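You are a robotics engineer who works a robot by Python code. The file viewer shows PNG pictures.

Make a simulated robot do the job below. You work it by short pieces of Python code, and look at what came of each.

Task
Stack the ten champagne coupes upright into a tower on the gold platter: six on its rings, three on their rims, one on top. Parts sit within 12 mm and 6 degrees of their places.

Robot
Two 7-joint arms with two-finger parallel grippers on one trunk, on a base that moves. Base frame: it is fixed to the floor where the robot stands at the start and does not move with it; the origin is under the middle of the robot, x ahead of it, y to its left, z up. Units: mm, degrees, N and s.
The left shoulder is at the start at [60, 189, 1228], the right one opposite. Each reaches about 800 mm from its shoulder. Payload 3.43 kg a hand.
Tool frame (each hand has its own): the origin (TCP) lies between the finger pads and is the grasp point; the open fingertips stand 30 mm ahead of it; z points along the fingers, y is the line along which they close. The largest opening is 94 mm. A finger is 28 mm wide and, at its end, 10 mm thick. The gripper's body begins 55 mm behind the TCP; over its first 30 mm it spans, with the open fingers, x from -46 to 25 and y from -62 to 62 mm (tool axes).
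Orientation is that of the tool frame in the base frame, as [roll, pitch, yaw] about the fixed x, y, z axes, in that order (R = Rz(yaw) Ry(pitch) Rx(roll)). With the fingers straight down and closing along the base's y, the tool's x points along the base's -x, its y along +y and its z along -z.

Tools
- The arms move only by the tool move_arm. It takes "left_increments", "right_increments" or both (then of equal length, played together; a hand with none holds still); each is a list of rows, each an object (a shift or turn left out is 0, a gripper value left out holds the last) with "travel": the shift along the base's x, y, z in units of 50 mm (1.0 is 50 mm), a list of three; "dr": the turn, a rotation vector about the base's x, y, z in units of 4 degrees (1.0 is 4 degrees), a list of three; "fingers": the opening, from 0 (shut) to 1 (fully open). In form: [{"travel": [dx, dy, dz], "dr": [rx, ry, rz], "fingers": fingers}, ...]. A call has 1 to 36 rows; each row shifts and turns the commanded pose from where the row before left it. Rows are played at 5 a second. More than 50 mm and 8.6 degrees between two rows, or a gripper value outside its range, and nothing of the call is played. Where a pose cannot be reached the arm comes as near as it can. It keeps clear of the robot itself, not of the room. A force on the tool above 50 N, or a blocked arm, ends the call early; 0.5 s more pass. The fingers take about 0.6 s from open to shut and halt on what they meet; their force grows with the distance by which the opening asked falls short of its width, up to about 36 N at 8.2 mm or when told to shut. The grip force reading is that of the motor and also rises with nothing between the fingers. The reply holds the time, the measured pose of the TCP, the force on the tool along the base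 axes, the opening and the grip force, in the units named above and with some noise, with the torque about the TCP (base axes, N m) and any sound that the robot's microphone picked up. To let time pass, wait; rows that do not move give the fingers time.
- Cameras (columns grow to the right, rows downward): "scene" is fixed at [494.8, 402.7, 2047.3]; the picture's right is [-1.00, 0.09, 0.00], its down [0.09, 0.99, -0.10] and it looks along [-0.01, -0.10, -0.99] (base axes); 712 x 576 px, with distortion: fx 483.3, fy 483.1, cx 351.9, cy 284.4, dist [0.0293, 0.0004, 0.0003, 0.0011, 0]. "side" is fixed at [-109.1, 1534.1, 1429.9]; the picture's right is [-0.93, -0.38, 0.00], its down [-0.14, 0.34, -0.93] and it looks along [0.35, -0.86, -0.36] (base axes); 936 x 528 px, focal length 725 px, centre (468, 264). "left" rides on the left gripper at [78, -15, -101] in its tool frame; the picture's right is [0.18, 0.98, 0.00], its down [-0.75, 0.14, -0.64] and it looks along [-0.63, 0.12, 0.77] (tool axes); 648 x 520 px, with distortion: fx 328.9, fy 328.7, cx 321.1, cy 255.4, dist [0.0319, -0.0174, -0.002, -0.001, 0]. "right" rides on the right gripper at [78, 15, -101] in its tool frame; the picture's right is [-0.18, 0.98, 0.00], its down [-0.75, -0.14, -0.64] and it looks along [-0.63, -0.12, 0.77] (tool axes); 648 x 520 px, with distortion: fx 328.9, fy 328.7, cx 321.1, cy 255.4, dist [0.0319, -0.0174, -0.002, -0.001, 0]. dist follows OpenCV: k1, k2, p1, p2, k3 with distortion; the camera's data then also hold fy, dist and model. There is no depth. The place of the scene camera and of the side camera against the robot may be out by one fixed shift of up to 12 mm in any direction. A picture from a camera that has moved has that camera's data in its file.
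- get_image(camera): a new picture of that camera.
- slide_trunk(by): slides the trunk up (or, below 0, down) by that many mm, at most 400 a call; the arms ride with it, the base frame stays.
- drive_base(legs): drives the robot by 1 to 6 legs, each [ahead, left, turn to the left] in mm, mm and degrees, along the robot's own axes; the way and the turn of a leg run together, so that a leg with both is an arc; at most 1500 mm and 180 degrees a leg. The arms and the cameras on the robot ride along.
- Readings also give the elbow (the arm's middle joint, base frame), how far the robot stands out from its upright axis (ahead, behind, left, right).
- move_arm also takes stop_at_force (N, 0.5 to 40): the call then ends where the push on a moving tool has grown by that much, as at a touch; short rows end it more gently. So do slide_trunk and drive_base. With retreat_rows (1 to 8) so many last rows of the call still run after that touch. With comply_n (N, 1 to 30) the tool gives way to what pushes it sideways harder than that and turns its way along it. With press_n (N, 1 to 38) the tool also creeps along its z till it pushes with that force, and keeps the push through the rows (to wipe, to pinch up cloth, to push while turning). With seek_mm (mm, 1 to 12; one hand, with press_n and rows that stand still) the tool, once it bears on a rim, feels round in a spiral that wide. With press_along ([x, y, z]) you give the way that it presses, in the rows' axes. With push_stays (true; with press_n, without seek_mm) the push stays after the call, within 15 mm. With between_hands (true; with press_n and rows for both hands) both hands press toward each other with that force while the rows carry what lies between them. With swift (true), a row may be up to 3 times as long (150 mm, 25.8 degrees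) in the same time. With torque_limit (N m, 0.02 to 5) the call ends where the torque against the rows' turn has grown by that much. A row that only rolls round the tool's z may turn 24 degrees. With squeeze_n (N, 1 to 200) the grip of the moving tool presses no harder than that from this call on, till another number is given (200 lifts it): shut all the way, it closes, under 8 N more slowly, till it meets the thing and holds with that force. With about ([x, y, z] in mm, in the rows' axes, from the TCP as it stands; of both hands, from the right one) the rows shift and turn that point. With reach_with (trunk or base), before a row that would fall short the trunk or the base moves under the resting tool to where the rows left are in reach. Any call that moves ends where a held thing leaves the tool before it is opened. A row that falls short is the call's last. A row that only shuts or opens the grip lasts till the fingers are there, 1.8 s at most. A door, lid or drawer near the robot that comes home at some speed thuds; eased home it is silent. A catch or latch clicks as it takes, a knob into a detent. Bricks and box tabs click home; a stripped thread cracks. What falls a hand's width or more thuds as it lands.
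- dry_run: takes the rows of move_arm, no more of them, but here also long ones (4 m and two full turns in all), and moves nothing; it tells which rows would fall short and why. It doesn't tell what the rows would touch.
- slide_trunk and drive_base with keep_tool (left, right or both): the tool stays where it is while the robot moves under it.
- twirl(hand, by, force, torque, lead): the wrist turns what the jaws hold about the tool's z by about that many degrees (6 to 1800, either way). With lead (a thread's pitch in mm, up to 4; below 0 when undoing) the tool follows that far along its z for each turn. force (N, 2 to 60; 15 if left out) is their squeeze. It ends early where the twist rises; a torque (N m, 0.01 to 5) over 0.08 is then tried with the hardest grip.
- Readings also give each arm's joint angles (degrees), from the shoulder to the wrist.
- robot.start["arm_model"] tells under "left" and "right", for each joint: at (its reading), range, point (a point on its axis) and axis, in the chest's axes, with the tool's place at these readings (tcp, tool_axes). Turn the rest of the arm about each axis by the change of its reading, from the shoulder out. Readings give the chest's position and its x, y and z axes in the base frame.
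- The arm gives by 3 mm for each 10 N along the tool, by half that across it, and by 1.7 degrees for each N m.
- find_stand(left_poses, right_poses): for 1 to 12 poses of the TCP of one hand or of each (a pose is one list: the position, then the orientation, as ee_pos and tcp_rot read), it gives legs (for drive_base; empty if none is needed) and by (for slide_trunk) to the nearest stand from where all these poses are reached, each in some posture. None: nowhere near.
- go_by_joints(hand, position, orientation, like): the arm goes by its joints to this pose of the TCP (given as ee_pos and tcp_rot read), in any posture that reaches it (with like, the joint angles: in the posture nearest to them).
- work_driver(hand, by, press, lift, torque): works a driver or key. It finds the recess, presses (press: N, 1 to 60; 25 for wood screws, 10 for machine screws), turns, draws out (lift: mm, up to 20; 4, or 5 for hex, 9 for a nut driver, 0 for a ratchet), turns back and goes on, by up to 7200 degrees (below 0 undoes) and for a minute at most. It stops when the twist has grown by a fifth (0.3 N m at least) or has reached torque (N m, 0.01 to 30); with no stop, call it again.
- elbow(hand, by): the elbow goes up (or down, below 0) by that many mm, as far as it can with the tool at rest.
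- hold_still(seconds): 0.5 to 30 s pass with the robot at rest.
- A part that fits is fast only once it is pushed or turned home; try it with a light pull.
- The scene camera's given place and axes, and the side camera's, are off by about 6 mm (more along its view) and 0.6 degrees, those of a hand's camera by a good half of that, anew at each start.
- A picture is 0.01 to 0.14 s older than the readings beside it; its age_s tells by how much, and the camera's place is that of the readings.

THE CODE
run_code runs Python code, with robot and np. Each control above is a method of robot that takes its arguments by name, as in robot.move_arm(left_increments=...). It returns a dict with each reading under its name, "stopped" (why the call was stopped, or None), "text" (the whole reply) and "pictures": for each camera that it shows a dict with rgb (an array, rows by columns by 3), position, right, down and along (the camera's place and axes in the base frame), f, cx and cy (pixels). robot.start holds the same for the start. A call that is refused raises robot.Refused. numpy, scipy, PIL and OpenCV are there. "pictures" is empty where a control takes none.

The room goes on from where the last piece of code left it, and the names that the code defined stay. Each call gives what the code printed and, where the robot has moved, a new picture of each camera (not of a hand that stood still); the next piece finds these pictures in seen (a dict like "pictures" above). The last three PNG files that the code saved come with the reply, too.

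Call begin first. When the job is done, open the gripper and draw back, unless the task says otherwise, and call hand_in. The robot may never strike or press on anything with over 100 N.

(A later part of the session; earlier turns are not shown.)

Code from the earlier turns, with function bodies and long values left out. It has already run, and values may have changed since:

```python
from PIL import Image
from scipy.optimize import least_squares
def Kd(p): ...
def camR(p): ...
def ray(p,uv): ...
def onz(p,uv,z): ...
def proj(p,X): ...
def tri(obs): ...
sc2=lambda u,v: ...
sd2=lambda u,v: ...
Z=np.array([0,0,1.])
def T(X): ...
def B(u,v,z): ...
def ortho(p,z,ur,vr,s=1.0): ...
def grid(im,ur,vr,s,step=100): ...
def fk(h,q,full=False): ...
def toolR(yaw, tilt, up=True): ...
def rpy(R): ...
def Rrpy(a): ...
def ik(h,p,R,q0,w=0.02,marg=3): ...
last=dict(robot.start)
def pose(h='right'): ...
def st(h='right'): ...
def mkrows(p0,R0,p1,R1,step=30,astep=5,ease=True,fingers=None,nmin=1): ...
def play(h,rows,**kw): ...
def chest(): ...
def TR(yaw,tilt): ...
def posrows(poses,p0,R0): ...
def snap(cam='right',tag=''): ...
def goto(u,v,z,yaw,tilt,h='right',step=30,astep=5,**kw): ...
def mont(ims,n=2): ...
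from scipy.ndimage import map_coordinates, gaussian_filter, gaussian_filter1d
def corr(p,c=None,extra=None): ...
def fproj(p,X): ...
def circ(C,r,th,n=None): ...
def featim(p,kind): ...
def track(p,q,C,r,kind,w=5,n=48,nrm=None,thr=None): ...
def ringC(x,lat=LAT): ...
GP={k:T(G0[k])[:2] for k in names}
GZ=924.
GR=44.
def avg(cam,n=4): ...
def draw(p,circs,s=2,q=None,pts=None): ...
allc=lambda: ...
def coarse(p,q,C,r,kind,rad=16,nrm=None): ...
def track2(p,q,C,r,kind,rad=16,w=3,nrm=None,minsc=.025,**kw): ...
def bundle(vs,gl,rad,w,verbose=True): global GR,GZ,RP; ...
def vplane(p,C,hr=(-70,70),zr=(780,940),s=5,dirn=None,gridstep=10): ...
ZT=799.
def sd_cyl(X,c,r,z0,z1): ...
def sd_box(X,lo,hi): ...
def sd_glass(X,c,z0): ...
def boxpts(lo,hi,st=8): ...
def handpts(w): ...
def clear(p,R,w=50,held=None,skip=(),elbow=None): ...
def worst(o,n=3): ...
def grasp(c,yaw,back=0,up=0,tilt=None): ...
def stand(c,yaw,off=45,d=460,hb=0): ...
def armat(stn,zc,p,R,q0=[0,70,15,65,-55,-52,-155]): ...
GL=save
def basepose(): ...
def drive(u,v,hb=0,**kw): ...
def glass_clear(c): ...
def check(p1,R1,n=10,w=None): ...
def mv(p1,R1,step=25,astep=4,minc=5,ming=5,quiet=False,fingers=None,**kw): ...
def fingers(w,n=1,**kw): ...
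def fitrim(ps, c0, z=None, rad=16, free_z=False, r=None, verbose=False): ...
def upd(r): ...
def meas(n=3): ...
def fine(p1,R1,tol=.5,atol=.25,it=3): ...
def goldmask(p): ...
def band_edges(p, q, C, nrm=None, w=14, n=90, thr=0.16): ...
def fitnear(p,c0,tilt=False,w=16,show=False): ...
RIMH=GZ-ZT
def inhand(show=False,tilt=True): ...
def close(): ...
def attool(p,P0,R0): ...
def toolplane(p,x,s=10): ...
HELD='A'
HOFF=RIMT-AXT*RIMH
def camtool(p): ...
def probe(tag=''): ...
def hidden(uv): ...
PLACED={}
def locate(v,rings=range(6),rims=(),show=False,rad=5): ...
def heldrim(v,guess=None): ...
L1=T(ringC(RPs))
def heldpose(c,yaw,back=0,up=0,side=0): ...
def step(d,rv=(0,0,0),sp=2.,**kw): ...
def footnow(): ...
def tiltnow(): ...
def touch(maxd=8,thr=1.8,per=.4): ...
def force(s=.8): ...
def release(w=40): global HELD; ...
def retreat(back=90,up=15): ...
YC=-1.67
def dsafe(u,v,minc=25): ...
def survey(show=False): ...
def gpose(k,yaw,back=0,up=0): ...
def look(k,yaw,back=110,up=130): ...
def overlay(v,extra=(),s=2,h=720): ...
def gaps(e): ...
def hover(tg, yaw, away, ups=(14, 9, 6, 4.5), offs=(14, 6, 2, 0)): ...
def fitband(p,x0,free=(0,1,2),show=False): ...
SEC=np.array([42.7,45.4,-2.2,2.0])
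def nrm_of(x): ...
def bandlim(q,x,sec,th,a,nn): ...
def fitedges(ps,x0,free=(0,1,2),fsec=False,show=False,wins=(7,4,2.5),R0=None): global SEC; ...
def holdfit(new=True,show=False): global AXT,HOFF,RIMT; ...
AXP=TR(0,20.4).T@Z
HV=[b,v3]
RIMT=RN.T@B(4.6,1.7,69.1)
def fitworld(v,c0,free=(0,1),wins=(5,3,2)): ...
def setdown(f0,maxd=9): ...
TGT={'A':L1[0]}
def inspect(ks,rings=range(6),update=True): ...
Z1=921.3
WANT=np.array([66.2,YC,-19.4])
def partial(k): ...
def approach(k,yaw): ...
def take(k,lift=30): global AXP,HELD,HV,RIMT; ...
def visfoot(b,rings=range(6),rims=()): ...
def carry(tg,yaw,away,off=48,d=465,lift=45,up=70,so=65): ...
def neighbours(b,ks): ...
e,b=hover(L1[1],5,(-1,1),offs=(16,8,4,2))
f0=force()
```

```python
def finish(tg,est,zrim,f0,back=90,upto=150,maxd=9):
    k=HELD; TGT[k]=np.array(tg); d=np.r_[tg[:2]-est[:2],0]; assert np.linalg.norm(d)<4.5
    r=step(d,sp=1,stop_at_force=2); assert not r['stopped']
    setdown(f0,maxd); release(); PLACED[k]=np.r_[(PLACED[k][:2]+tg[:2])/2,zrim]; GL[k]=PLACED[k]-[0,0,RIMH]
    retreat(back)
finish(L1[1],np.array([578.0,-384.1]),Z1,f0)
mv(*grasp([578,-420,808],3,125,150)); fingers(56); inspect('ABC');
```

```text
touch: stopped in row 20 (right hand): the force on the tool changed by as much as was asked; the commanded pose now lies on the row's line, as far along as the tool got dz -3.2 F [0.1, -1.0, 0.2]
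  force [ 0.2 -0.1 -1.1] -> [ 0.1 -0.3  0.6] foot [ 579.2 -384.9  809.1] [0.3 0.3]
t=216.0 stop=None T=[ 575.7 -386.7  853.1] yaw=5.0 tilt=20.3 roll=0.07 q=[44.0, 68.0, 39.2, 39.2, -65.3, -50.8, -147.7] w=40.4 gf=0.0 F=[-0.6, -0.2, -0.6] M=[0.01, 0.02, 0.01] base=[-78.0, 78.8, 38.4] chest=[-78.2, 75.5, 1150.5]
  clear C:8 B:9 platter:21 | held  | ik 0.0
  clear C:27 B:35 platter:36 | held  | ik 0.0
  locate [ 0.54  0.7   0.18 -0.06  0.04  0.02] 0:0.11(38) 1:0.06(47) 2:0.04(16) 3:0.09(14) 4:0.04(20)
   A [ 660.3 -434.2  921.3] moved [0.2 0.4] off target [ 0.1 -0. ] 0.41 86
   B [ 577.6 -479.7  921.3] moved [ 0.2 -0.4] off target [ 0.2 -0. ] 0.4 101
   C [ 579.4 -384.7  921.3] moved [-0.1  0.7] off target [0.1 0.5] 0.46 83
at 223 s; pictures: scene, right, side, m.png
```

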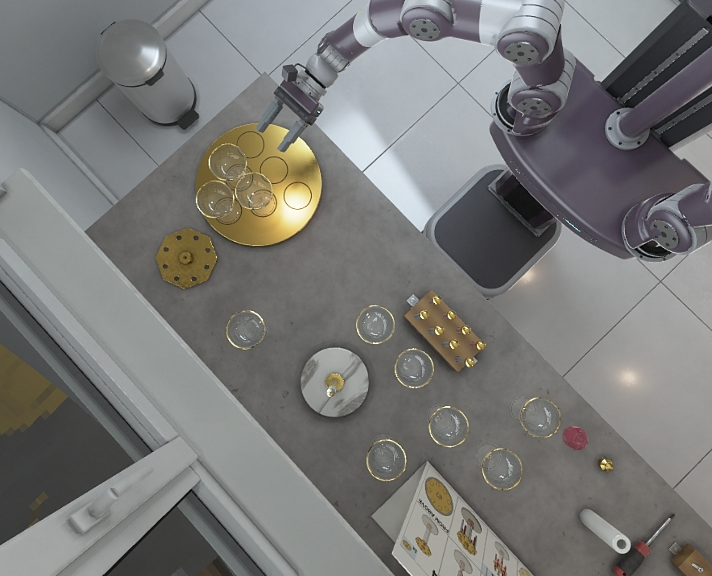

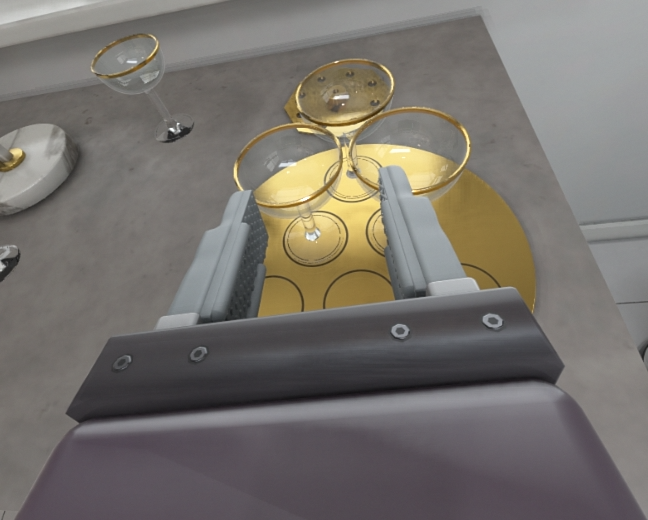

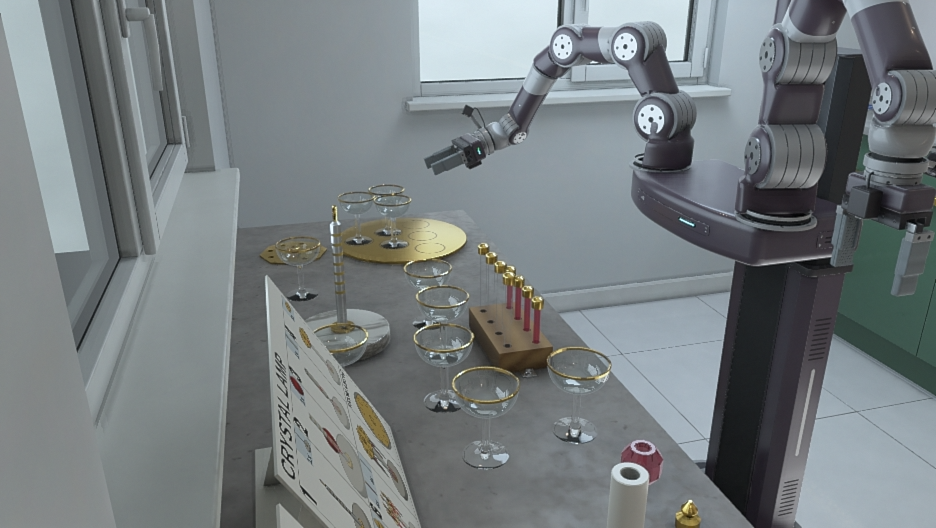

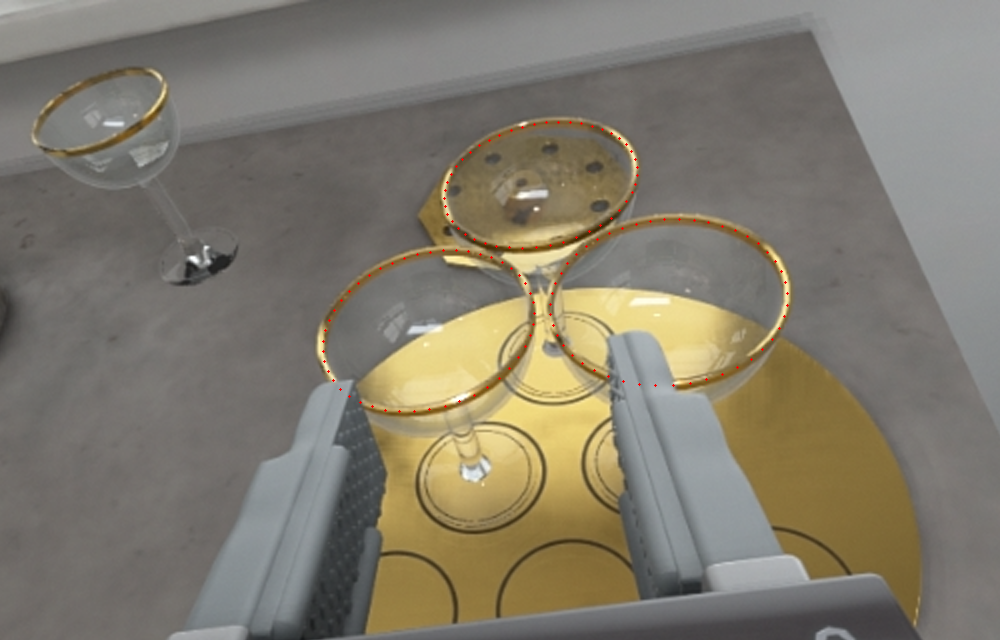

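```python
def survey():
    s=avg('scene',2); o=[]
    for k in GL:
        if k==HELD or k in PLACED: continue
        c0=np.r_[GP[k],GZ]; c,e,n=fitrim([s],c0,rad=3)
        o.append(f"{k}:"+('?' if c is None else f"{c[0]-c0[0]:.1f},{c[1]-c0[1]:.1f}({n})"))
    print('  survey',' '.join(o))
stn=stand(GL['D'],10,45); print(stn)
dsafe(50,stn[1]); dsafe(*stn[:2]); survey()
look('D',10); approach('D',10); take('D')
```

```text
[187.9 260.8   0. ]
  drive clear C:58 B:78 A:126 | held 
base [ 50.1 259.9   0.3]
  drive clear C:54 A:92 B:111 | held 
base [191.4 260.2   0.2]
  survey D:0.0,0.2(25) E:0.3,-0.2(23) F:0.2,-0.1(23) G:0.2,-0.0(31) H:0.0,-0.2(40) I:-0.0,0.3(35) J:-0.1,-0.1(19)
  clear C:52 D:60 A:91 | held  | ik 0.0
  look D [ 818.5 -157.8  911.8] 0.1798469766785512 48 shift [1.4 1.2]
  clear D:23 table:79 C:81 | held  | ik 0.0
  clear D:21 table:29 platter:49 | held  | ik 0.0
  standoff (array([-1.6, -0.7]), 0.7, 53)
  clear D:17 table:21 platter:49 | held  | ik 0.0
  centre [23.8, 6.1, -3.0] 0.46 98
  centre [-0.8, -0.43, 0.47] 0.46 116
t=239.6 stop=None T=[ 814.2 -160.9  842.4] yaw=10.1 tilt=20.2 roll=0.21 q=[35.5, 67.9, 42.1, 37.6, -60.8, -49.9, -150.4] w=16.1 gf=12.1 F=[-0.1, 0.7, 0.1] M=[-0.02, -0.01, -0.02] base=[-12.1, 320.1, 38.4] chest=[-11.2, 322.0, 1151.1]
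  load [ 0.2  0.3 -1. ]
  in hand [ 3.26  1.41 69.6  -0.2  -0.21] 0.32 148 | [ 3.16  1.4  69.63  0.01 -0.2 ] 0.33 w 16.1
at 242 s; pictures: scene, right, left, side
```

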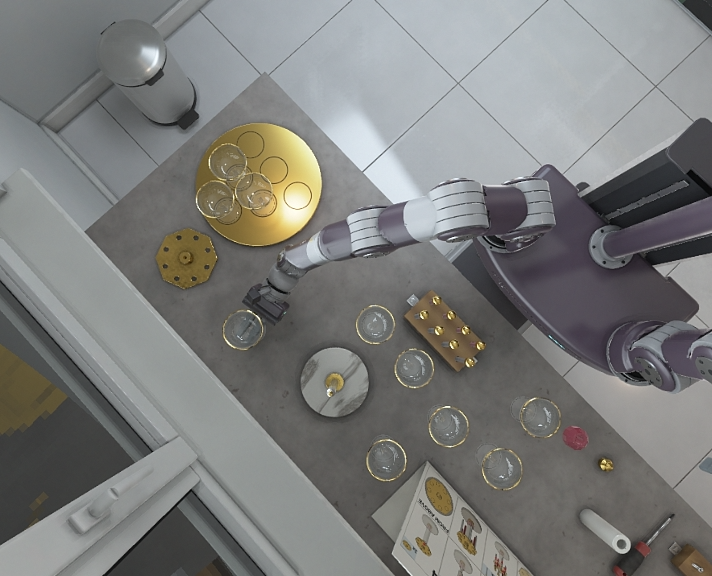

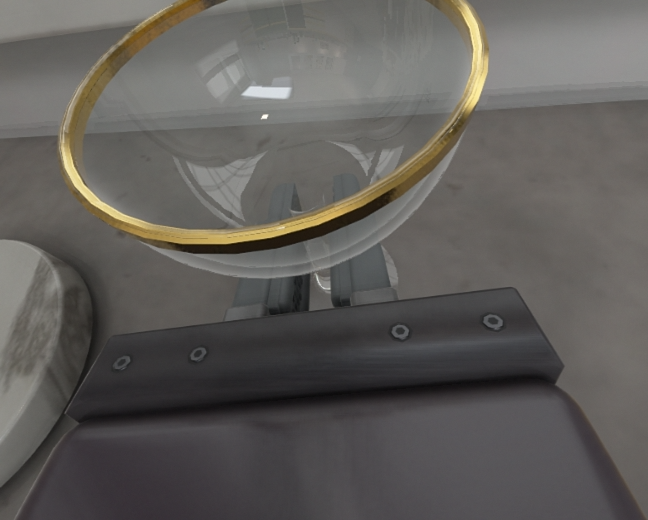

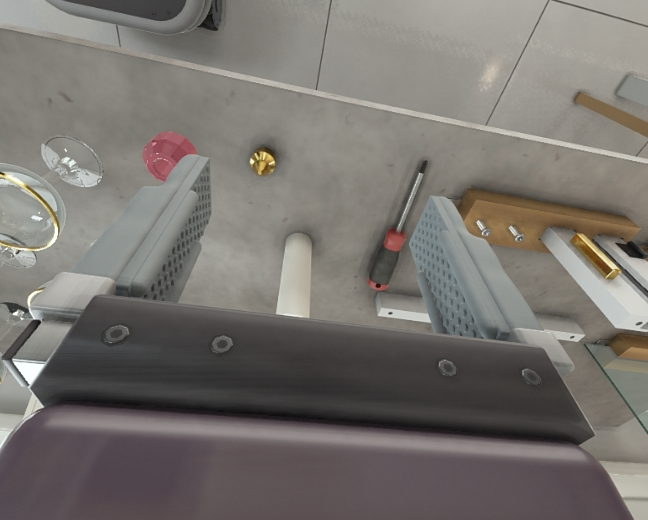

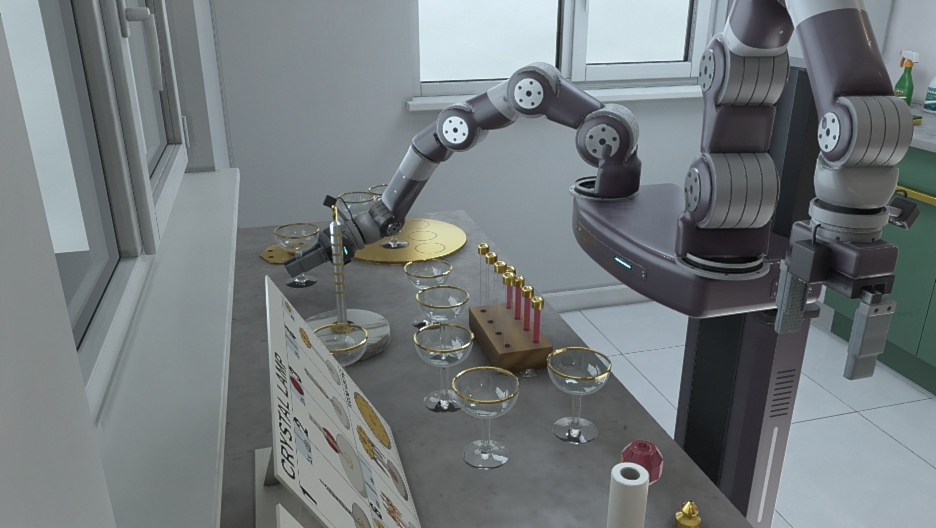

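```python
p,R=pose(); mv(p+[0,0,45],R,step=15); HV.append(snap())
stn=stand(L1[5],0,48,465); print(stn)
dsafe(stn[0],basepose()[1])
carry(L1[5],0,(-1,-.3),lift=0)
e,b=hover(L1[5],0,(-1,-.3),offs=(16,8,4,2)); f0=force(); print(f0); ev=visfoot(b); print('vision foot',ev,L1[5]); neighbours(b,'ABC'); overlay(b)
```

```text
clear table:48 sill:78 platter:98 | held table:29 sill:66 lamp:121 | ik 0.0
[-72.   10.3   0. ]
  drive clear sill:78 platter:91 table:94 | held table:75 sill:80 platter:100
base [-67.4 258.6   0.2]
  clear C:84 platter:88 table:93 | held platter:69 table:74 C:94 | ik 0.0
  drive clear B:70 C:71 platter:93 | held B:73 platter:74 C:75
base [-71.3   5.4   0.2]
  in hand [ 3.23  1.46 69.57 -0.2  -0.21] 0.34 102 | [ 3.12  1.46 69.65 -0.03 -0.15] 0.38 w 16.1
  clear platter:41 table:50 B:55 | held platter:23 table:32 B:37 | ik 0.0
   [ 466.7 -533.3  831.1] [-0.1  0.2]
   [ 477.1 -530.7  821.6] [ 478.2 -530.3  822.1] [-0.1  0.2] B:20.5
   [ 487.1 -527.6  818.9] [ 487.  -527.6  818. ] [-0.3  0.2] B:11.5
   [ 490.8 -526.7  814.9] [ 490.8 -526.5  814.6] [-0.3  0.2] B:7.6
   [ 493.4 -526.4  813.6] [ 492.9 -526.   813.2] [-0.2  0.3] B:5.5
[-0.3 -0.1 -1.1]
  locate [-0.14  0.57 -0.94 -0.05 -0.    0.03] 0:0.11(30) 1:0.09(38) 2:0.11(42) 3:0.08(21) 4:0.07(23)
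vision foot [ 493.2 -526.1  814.2] [ 494.6 -525.3  808.5]
   nb A None None 0
   nb B [1.4 0.9] 0.53 34
   nb C None None 0
at 257 s; pictures: scene, right, left, side, m.png
```

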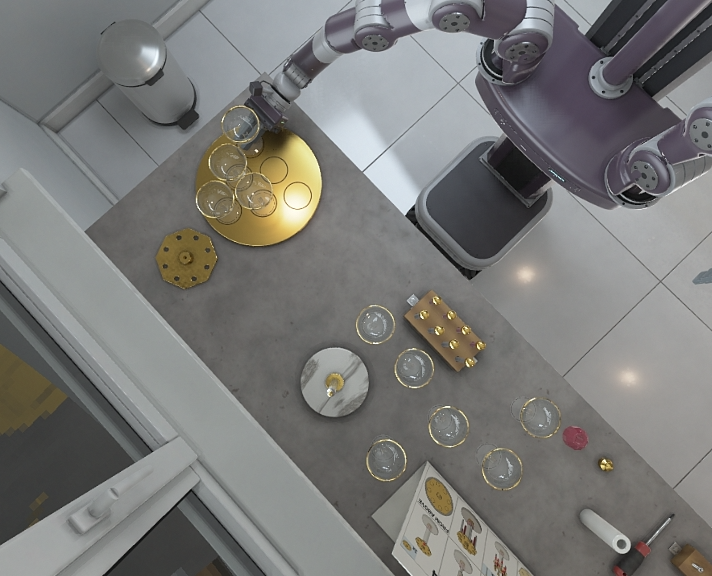

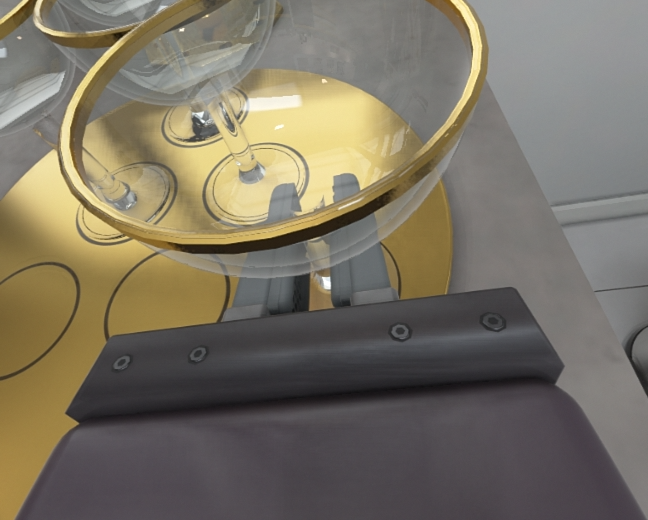

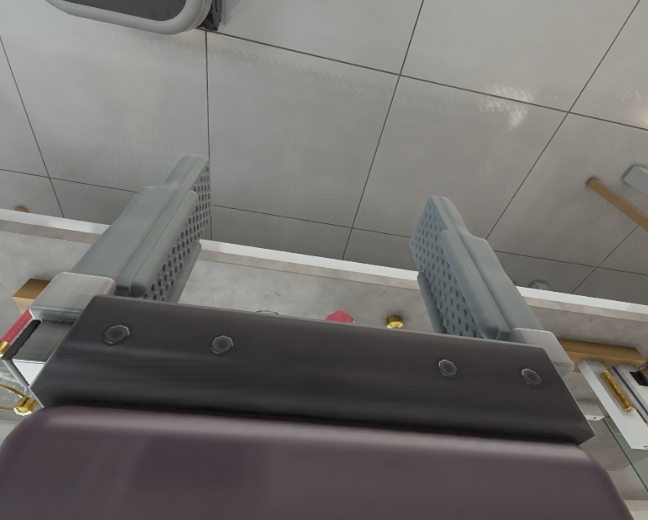

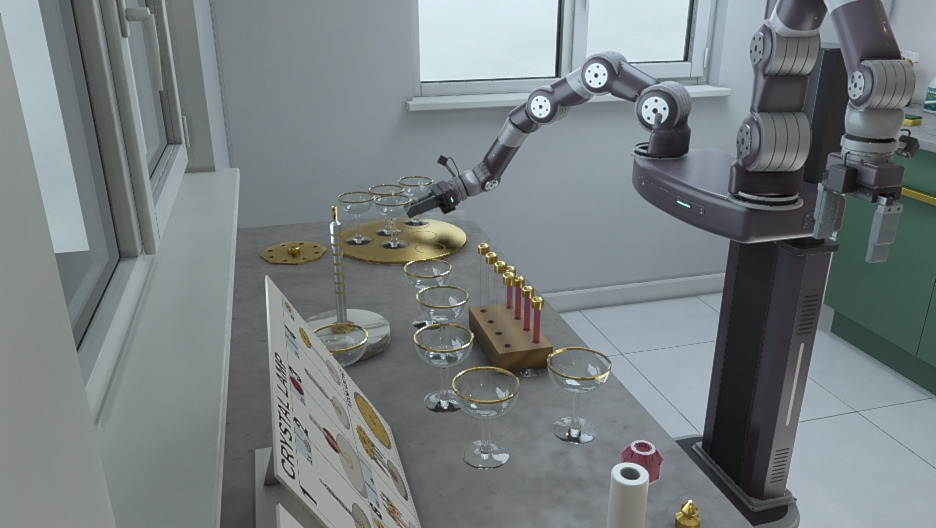

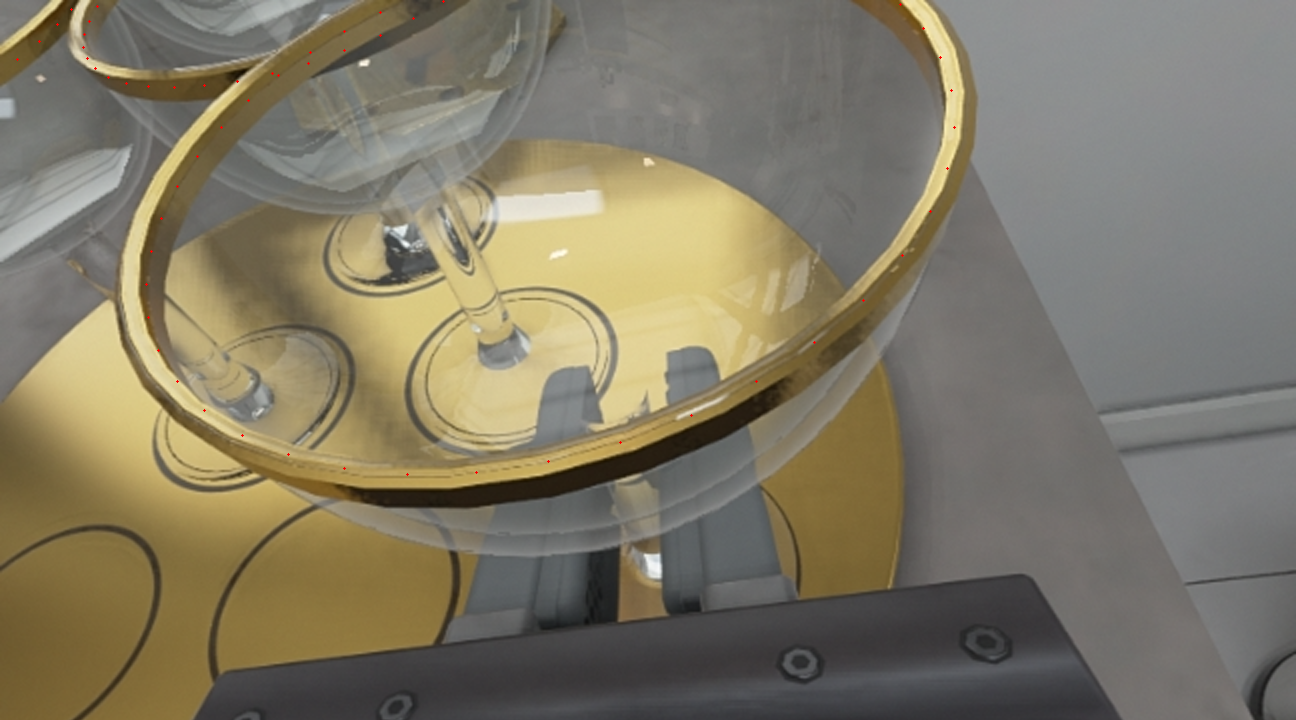

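```python
finish(L1[5],(e+ev)/2,Z1,f0,maxd=10)
mv(*grasp([500,-470,808],3,115,160)); fingers(56); inspect('ABCD');
```

```text
touch: stopped in row 18 (right hand): the force on the tool changed by as much as was asked; the commanded pose now lies on the row's line, as far along as the tool got dz -4.5 F [0.6, 0.1, -0.5]
  force [-0.3 -0.1 -1.1] -> [0.2 0.1 0.8] foot [ 494.2 -525.6  809.4] [-0.2  0.2]
t=264.9 stop=None T=[ 491.4 -527.7  852.9] yaw=0.1 tilt=20.1 roll=0.24 q=[48.5, 66.6, 42.3, 37.7, -64.5, -50.9, -148.4] w=40.2 gf=0.0 F=[0.7, 0.3, 0.2] M=[-0.03, 0.01, -0.02] base=[-57.2, -39.0, 38.4] chest=[-60.4, -38.7, 1151.1]
  clear D:7 platter:20 table:29 | held  | ik 0.0
  clear D:22 platter:37 table:45 | held  | ik 0.0
  locate [-0.2   0.4  -0.   -0.03 -0.03 -0.02] 0:0.11(40) 1:0.05(33) 2:0.05(45) 4:0.03(48) 5:0.07(20)
   A [ 659.9 -434.3  921.3] moved [-0.2  0.1] off target [-0.2 -0.1] 0.4 120
   B [ 577.4 -479.5  921.3] moved [-0.1  0.1] off target [0.  0.2] 0.39 99
   C [ 580.  -384.5  921.3] moved [0.5 0.5] off target [0.7 0.7] 0.42 135
   D [ 493.5 -525.2  921.3] moved [-0.8  0.4] off target [-1.1  0.1] 0.61 73
at 273 s; pictures: scene, right, side, m.png
```

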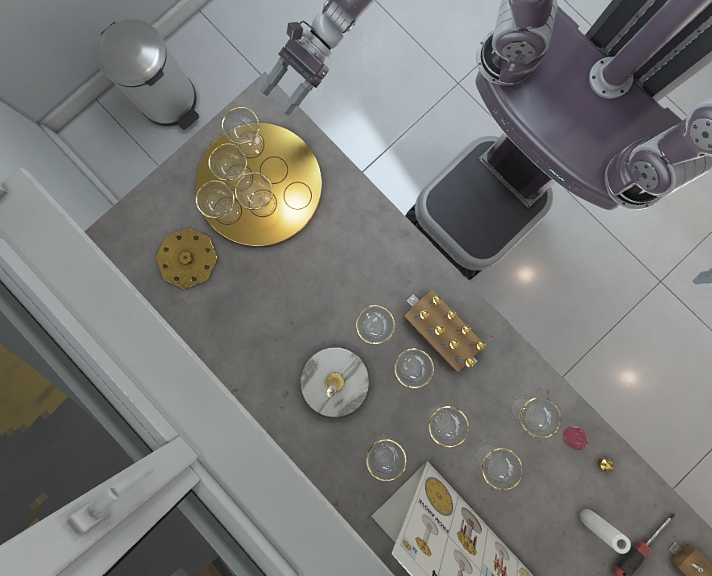

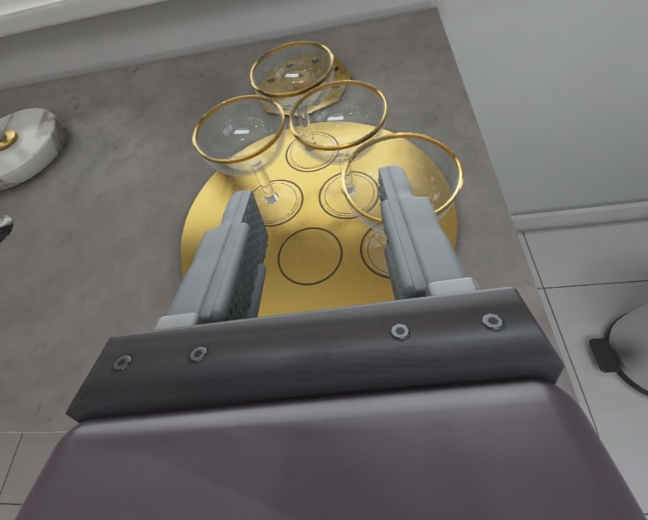

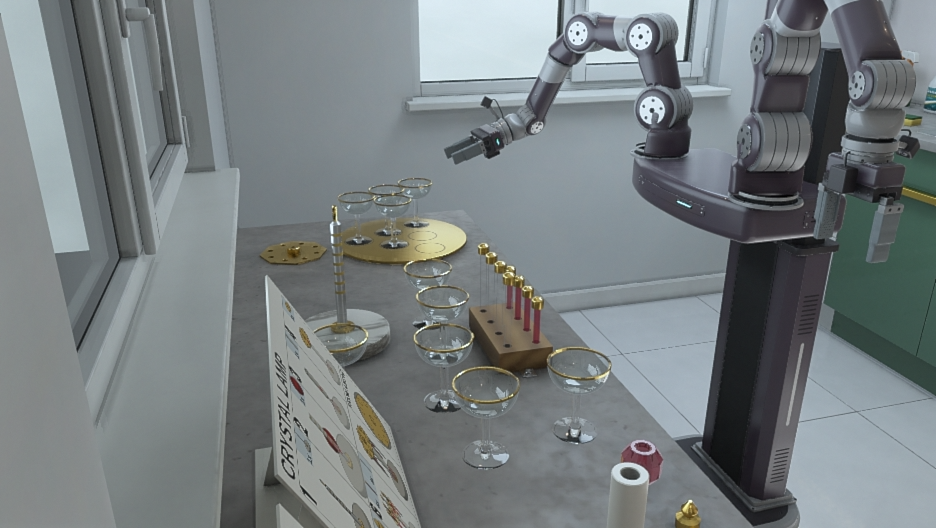

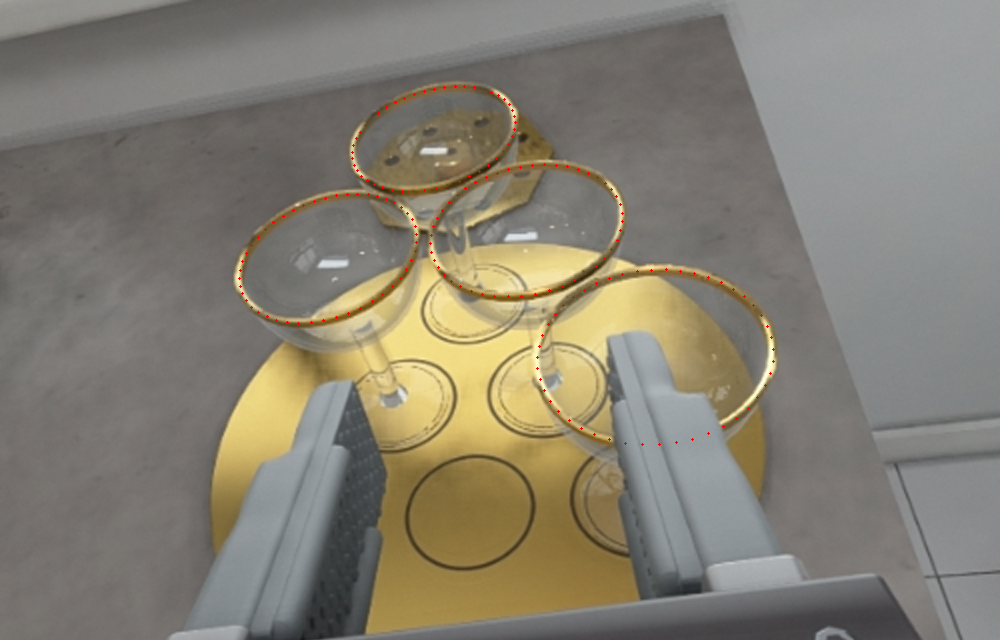

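```python
stn=stand(GL['E'],52,48); print(stn)
mv(B(430,-200,1010),TR(30,20)); dsafe(*stn[:2]); survey()
look('E',52); approach('E',52); take('E')
```

```text
[-48.8  45.8   0. ]
  clear D:75 C:113 B:128 | held  | ik 0.0
  drive clear C:165 E:180 platter:185 | held 
base [-47.4  47.8   0.2]
  survey E:0.2,-0.2(22) F:0.1,-0.2(32) G:0.1,-0.1(32) H:-0.0,-0.3(40) I:-0.1,0.2(35) J:-0.3,-0.1(21)
  clear E:60 pegs:85 rack:133 | held  | ik 0.0
  look E [590.3  44.2 911.8] 0.3262783508753492 47 shift [0.3 1.6]
  clear E:23 pegs:71 rack:76 | held  | ik 0.0
  clear E:21 table:29 rack:49 | held  | ik 0.0
  standoff (array([-0.1, -0.9]), 0.35, 59)
  clear E:17 table:21 rack:34 | held  | ik 0.0
  centre [12.35, 19.26, -2.05] 0.44 93
  centre [0.02, 0.08, 0.74] 0.48 98
t=291.2 stop=None T=[588.1  39.4 840.8] yaw=51.8 tilt=20.1 roll=-0.00 q=[-3.5, 67.3, 44.4, 35.4, -64.1, -51.1, -148.7] w=16.0 gf=12.6 F=[0.4, 0.9, 0.1] M=[-0.01, -0.03, 0.01] base=[-62.8, 6.6, 38.4] chest=[-66.5, 7.7, 1150.3]
  load [ 0.4 -0.1 -1. ]
  in hand [ 4.94  1.74 70.27 -0.1   0.  ] 0.32 116 | [ 4.95  1.72 70.31 -0.2   0.07] 0.31 w 16.0
at 294 s; pictures: scene, right, left, side
```

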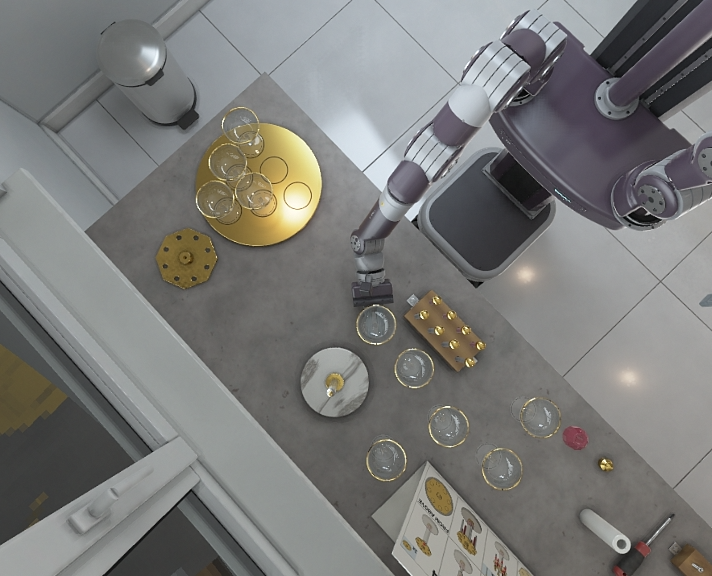

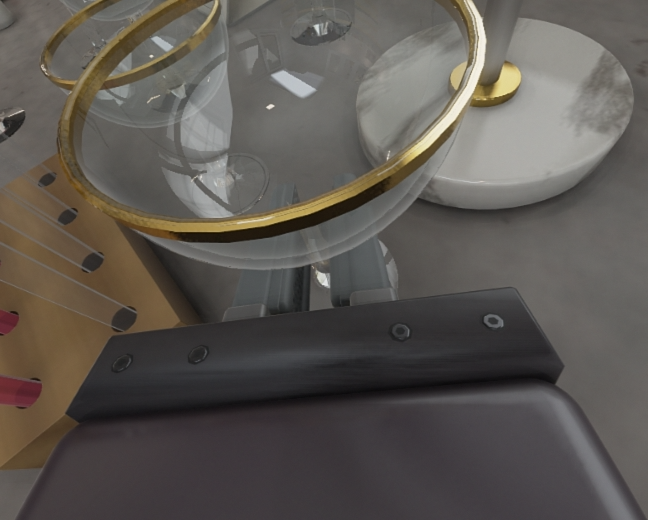

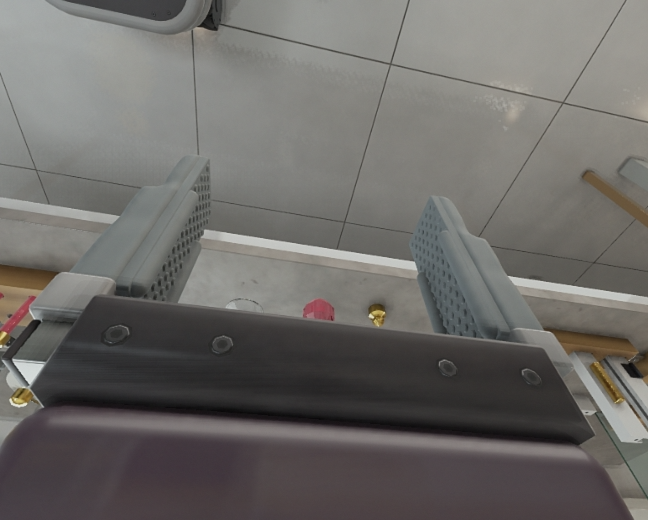

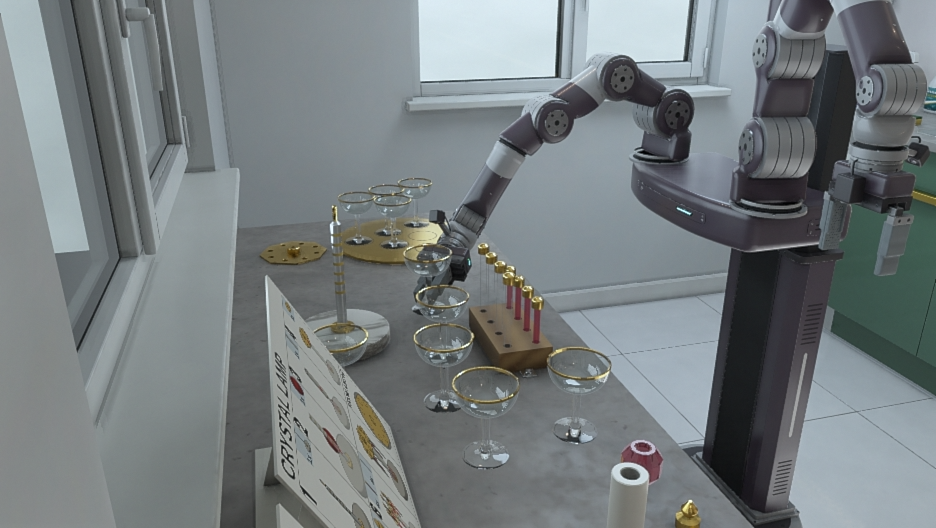

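```python
mv(*heldpose([540,-70,ZT],45,0,70),step=15); HV.append(snap())
dsafe(stand(L1[4],-8,46,465)[0],120)
mv(*heldpose([430,-180,ZT],15,0,80)); 
carry(L1[4],-8,(-1,.6),off=46,lift=0)
e,b=hover(L1[4],-8,(-1,.6),offs=(18,10,6,3)); f0=force(); print(f0); ev=visfoot(b); print('vision foot',ev,L1[4]); neighbours(b,'BCD'); overlay(b)
```

```text
clear pegs:45 rack:46 table:48 | held table:30 rack:40 pegs:44 | ik 0.0
  drive clear rack:73 pegs:73 table:88 | held pegs:52 rack:54 table:70
base [-28.8 121.7   0.2]
  clear rack:73 pegs:74 table:89 | held pegs:52 rack:55 table:71 | ik 0.0
  clear D:19 C:65 B:66 | held D:34 platter:70 C:71 | ik 0.1
  drive clear D:18 C:65 B:67 | held D:33 platter:71 C:72
Traceback (most recent call last):
  File "code45", line 5, in <module>
    carry(L1[4],-8,(-1,.6),off=46,lift=0)
    ~~~~~^^^^^^^^^^^^^^^^^^^^^^^^^^^^^^^^
  File "code39", line 9, in carry
    dsafe(*stn[:2]); holdfit()
    ~~~~~^^^^^^^^^^
  File "code31", line 11, in dsafe
    assert min(out.values())>minc and (not og or min(og.values())>minc) and u<=216
           ^^^^^^^^^^^^^^^^^^^^^^^^^^^^^^^^^^^^^^^^^^^^^^^^^^^^^^^^^^^^^^^^^^^^^^^
AssertionError
at 304 s; pictures: scene, right, left, side
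```

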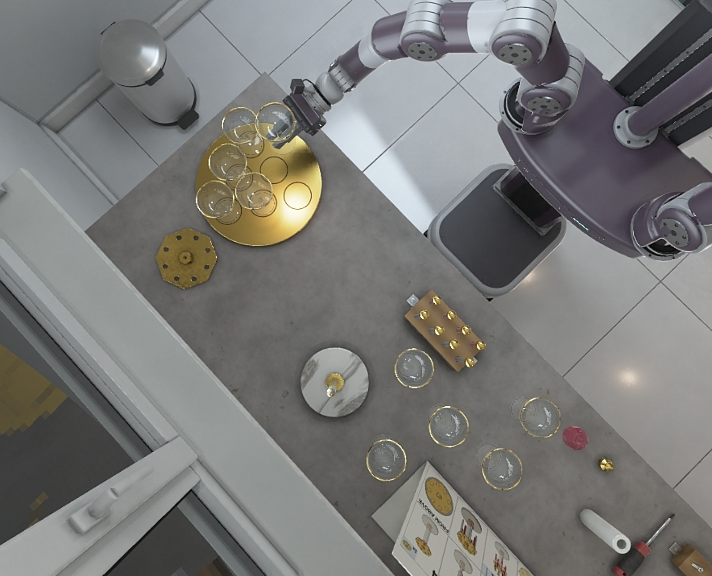

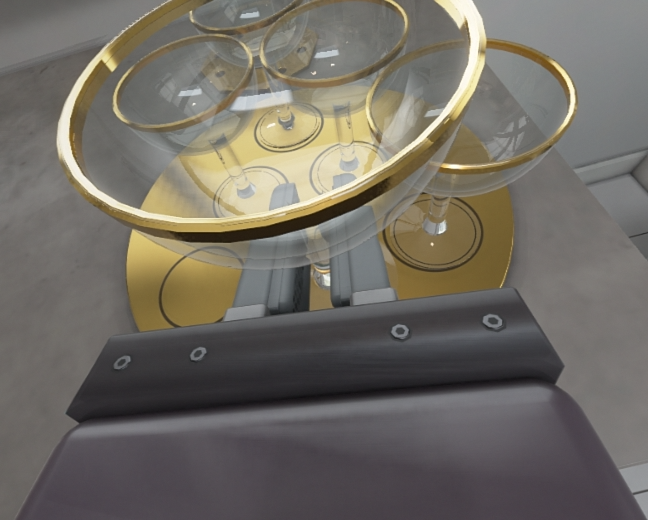

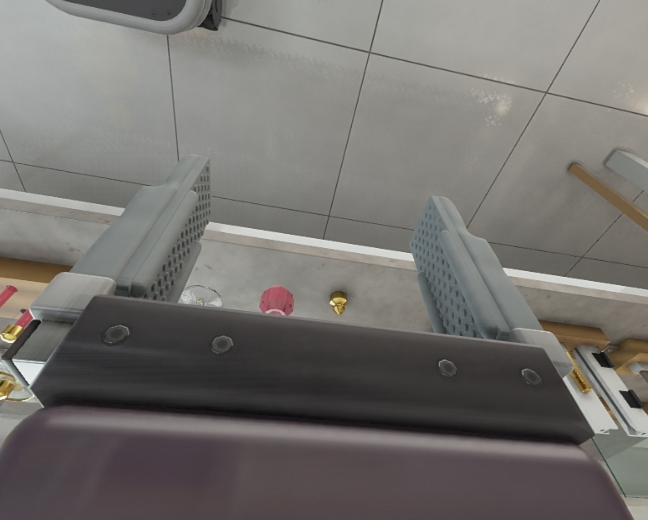

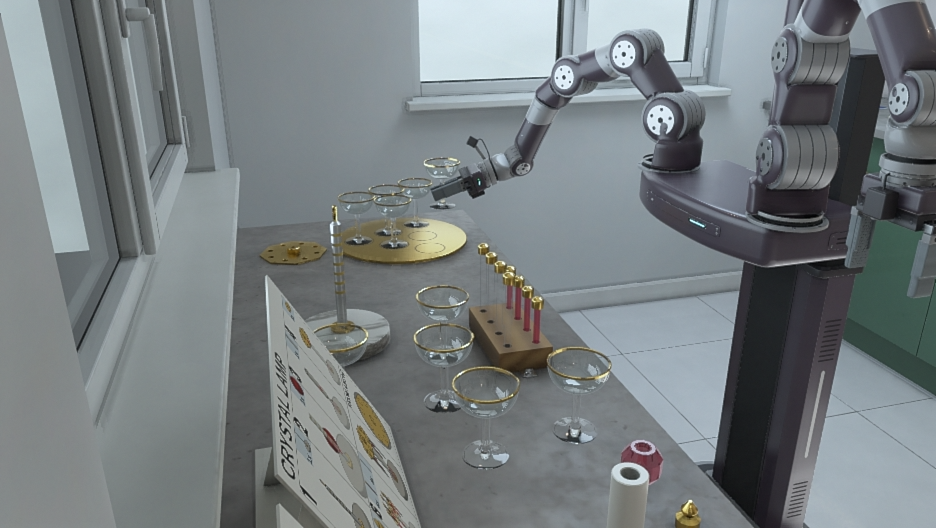

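```python
print(basepose())
mv(*heldpose(L1[4]+[-60,40,0],-8,0,45),step=12); holdfit()
e,b=hover(L1[4],-8,(-1,.6),offs=(18,10,6,3)); f0=force(); print(f0); ev=visfoot(b); print('vision foot',ev,L1[4]); neighbours(b,'BCD'); overlay(b)
```

```text
[-28.8 118.    0.2]
  clear D:18 platter:65 B:67 | held D:33 platter:46 table:55 | ik 0.0
  in hand [ 4.96  1.74 70.25 -0.1   0.  ] 0.3 82 | [ 4.89  1.7  70.32  0.02  0.02] 0.29 w 16.0
  clear platter:41 C:47 D:48 | held platter:23 D:25 C:26 | ik 0.0
   [ 471.1 -416.5  830.5] [-0.  0.]
   [ 482.1 -421.3  822.7] [ 481.6 -421.4  822.6] [-0.1  0.1] B:21.1 C:13.7 D:13.7
   [ 487.3 -426.3  816.2] [ 487.7 -425.9  817.1] [-0.  0.] B:13.5 C:9.8 D:8.7
   [ 490.9 -426.1  813.3] [ 491.2 -427.2  814.1] [-0.  0.] B:9.9 C:7.2 D:7.2
   [ 493.5 -428.2  813.5] [ 493.8 -428.9  813.2] [-0.1  0.1] B:6.8 C:5.6 D:5.5
[-0.1 -0.1 -1.1]
  locate [ 0.77 -0.3   0.11 -0.02 -0.01  0.03] 0:0.19(36) 1:0.28(37) 2:0.18(27) 3:0.22(24) 5:0.25(35)
vision foot [ 493.5 -428.3  812.9] [ 496.5 -430.8  808.5]
   nb B None None 0
   nb C [1.3 0.8] 0.54 53
   nb D [0.8 0. ] 0.75 25
at 313 s; pictures: scene, right, side, m.png
```

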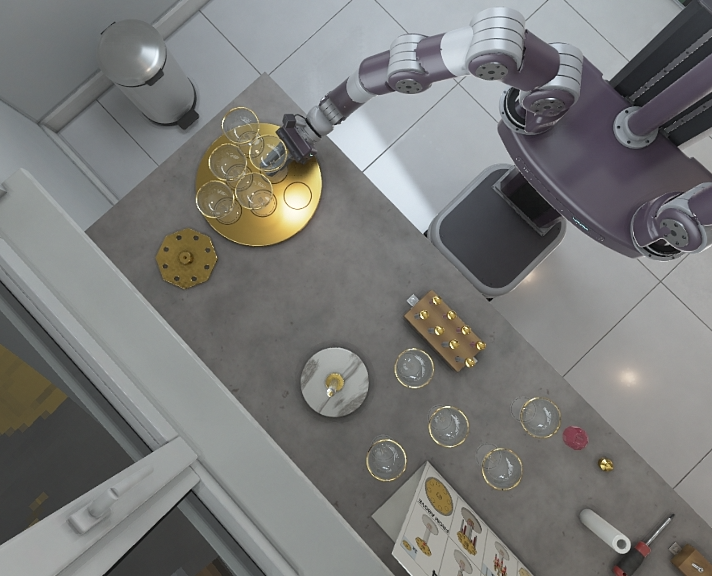

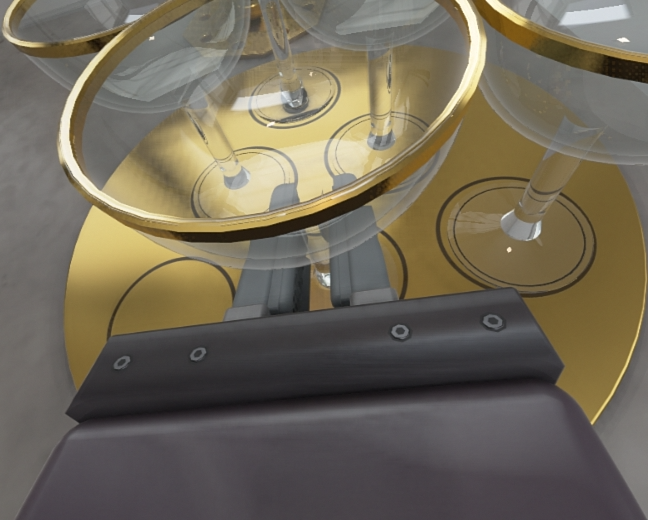

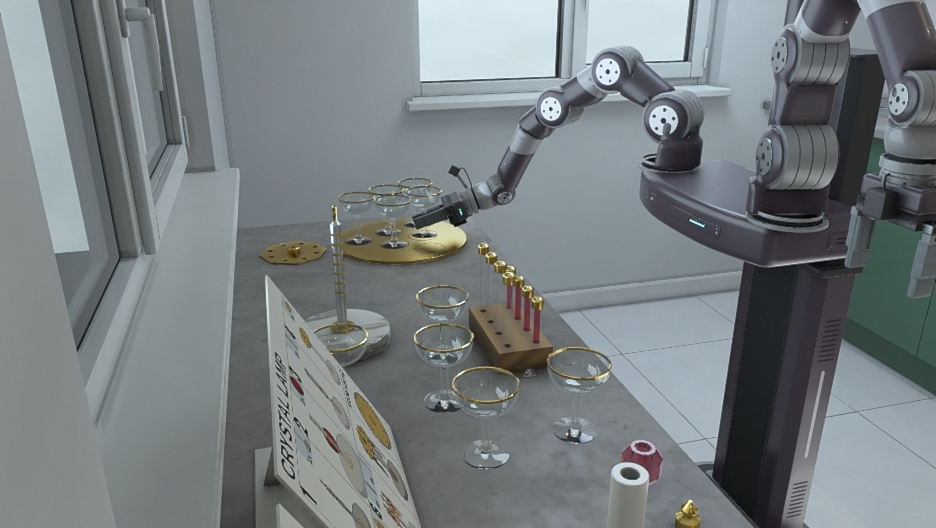

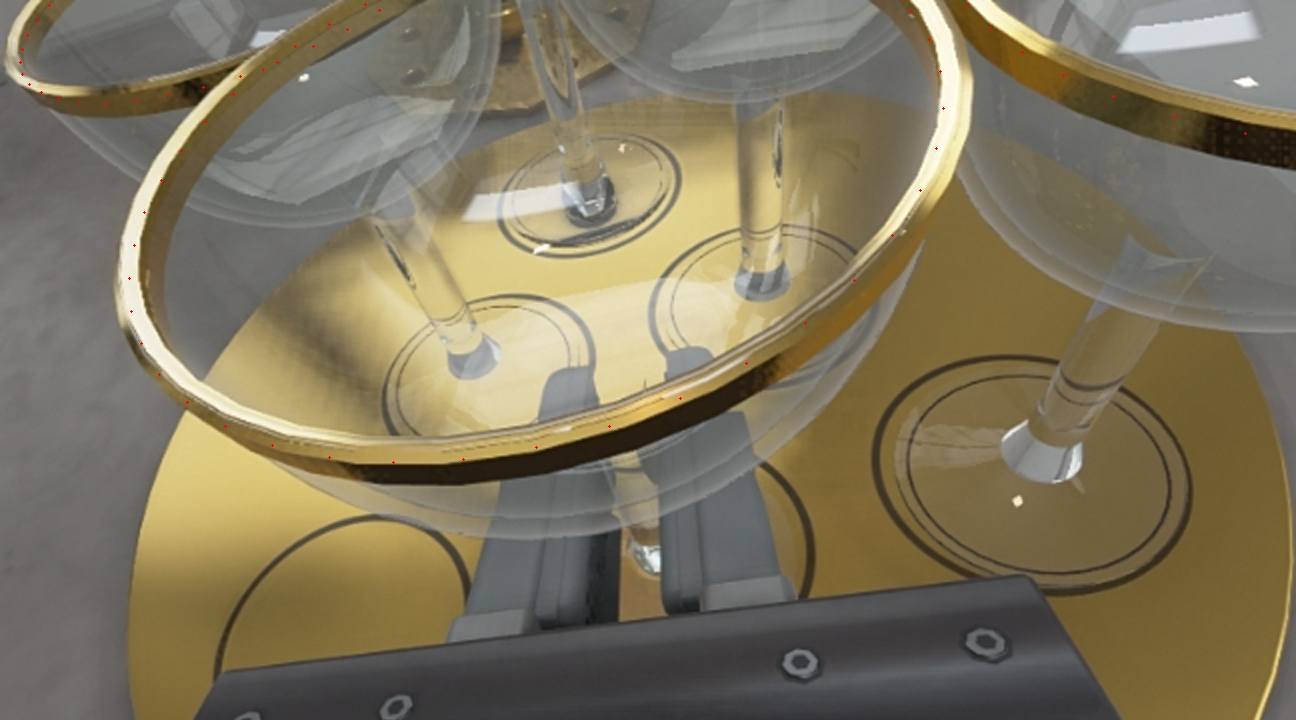

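```python
finish(L1[4],(e+ev)/2,Z1,f0,maxd=10,back=85)
mv(*grasp([500,-440,808],0,115,160)); fingers(56); inspect('ABCDE');
```

```text
touch: stopped in row 18 (right hand): the force on the tool changed by as much as was asked; the commanded pose now lies on the row's line, as far along as the tool got dz -3.5 F [0.0, -0.6, 0.4]
  force [-0.1 -0.1 -1.1] -> [0.3 0.1 0.1] foot [ 495.8 -432.4  808.6] [-0.1  0.1]
t=320.9 stop=None T=[ 491.2 -433.2  850.9] yaw=-8.4 tilt=20.1 roll=-0.03 q=[51.3, 58.2, 54.0, 39.0, -55.4, -50.7, -155.0] w=40.0 gf=0.0 F=[-0.7, -0.1, 0.9] M=[0.02, -0.01, 0.0] base=[-94.5, 71.1, 38.3] chest=[-95.7, 75.0, 1150.7]
  clear E:10 platter:19 D:26 | held  | ik 0.0
  clear E:21 platter:36 table:44 | held  | ik 0.0
  locate [-0.05 -0.    0.3  -0.03  0.01  0.01] 0:0.12(42) 1:0.19(44) 2:0.06(26) 3:0.09(20) 4:0.05(47)
   A [ 660.  -434.1  921.3] moved [-0.1  0.3] off target [-0.2  0.1] 0.39 119
   B [ 577.7 -479.6  921.3] moved [ 0.2 -0.1] off target [0.3 0.1] 0.21 107
   C [ 579.8 -384.9  921.3] moved [ 0.1 -0.1] off target [0.5 0.4] 0.39 104
   D [ 493.9 -525.2  921.3] moved [0.  0.2] off target [-0.7  0.1] 0.66 94
   E [ 494.4 -430.6  921.3] moved [-1.7  0.4] off target [-2.1  0.2] 0.35 37
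at 328 s; pictures: scene, right, side, m.png
```

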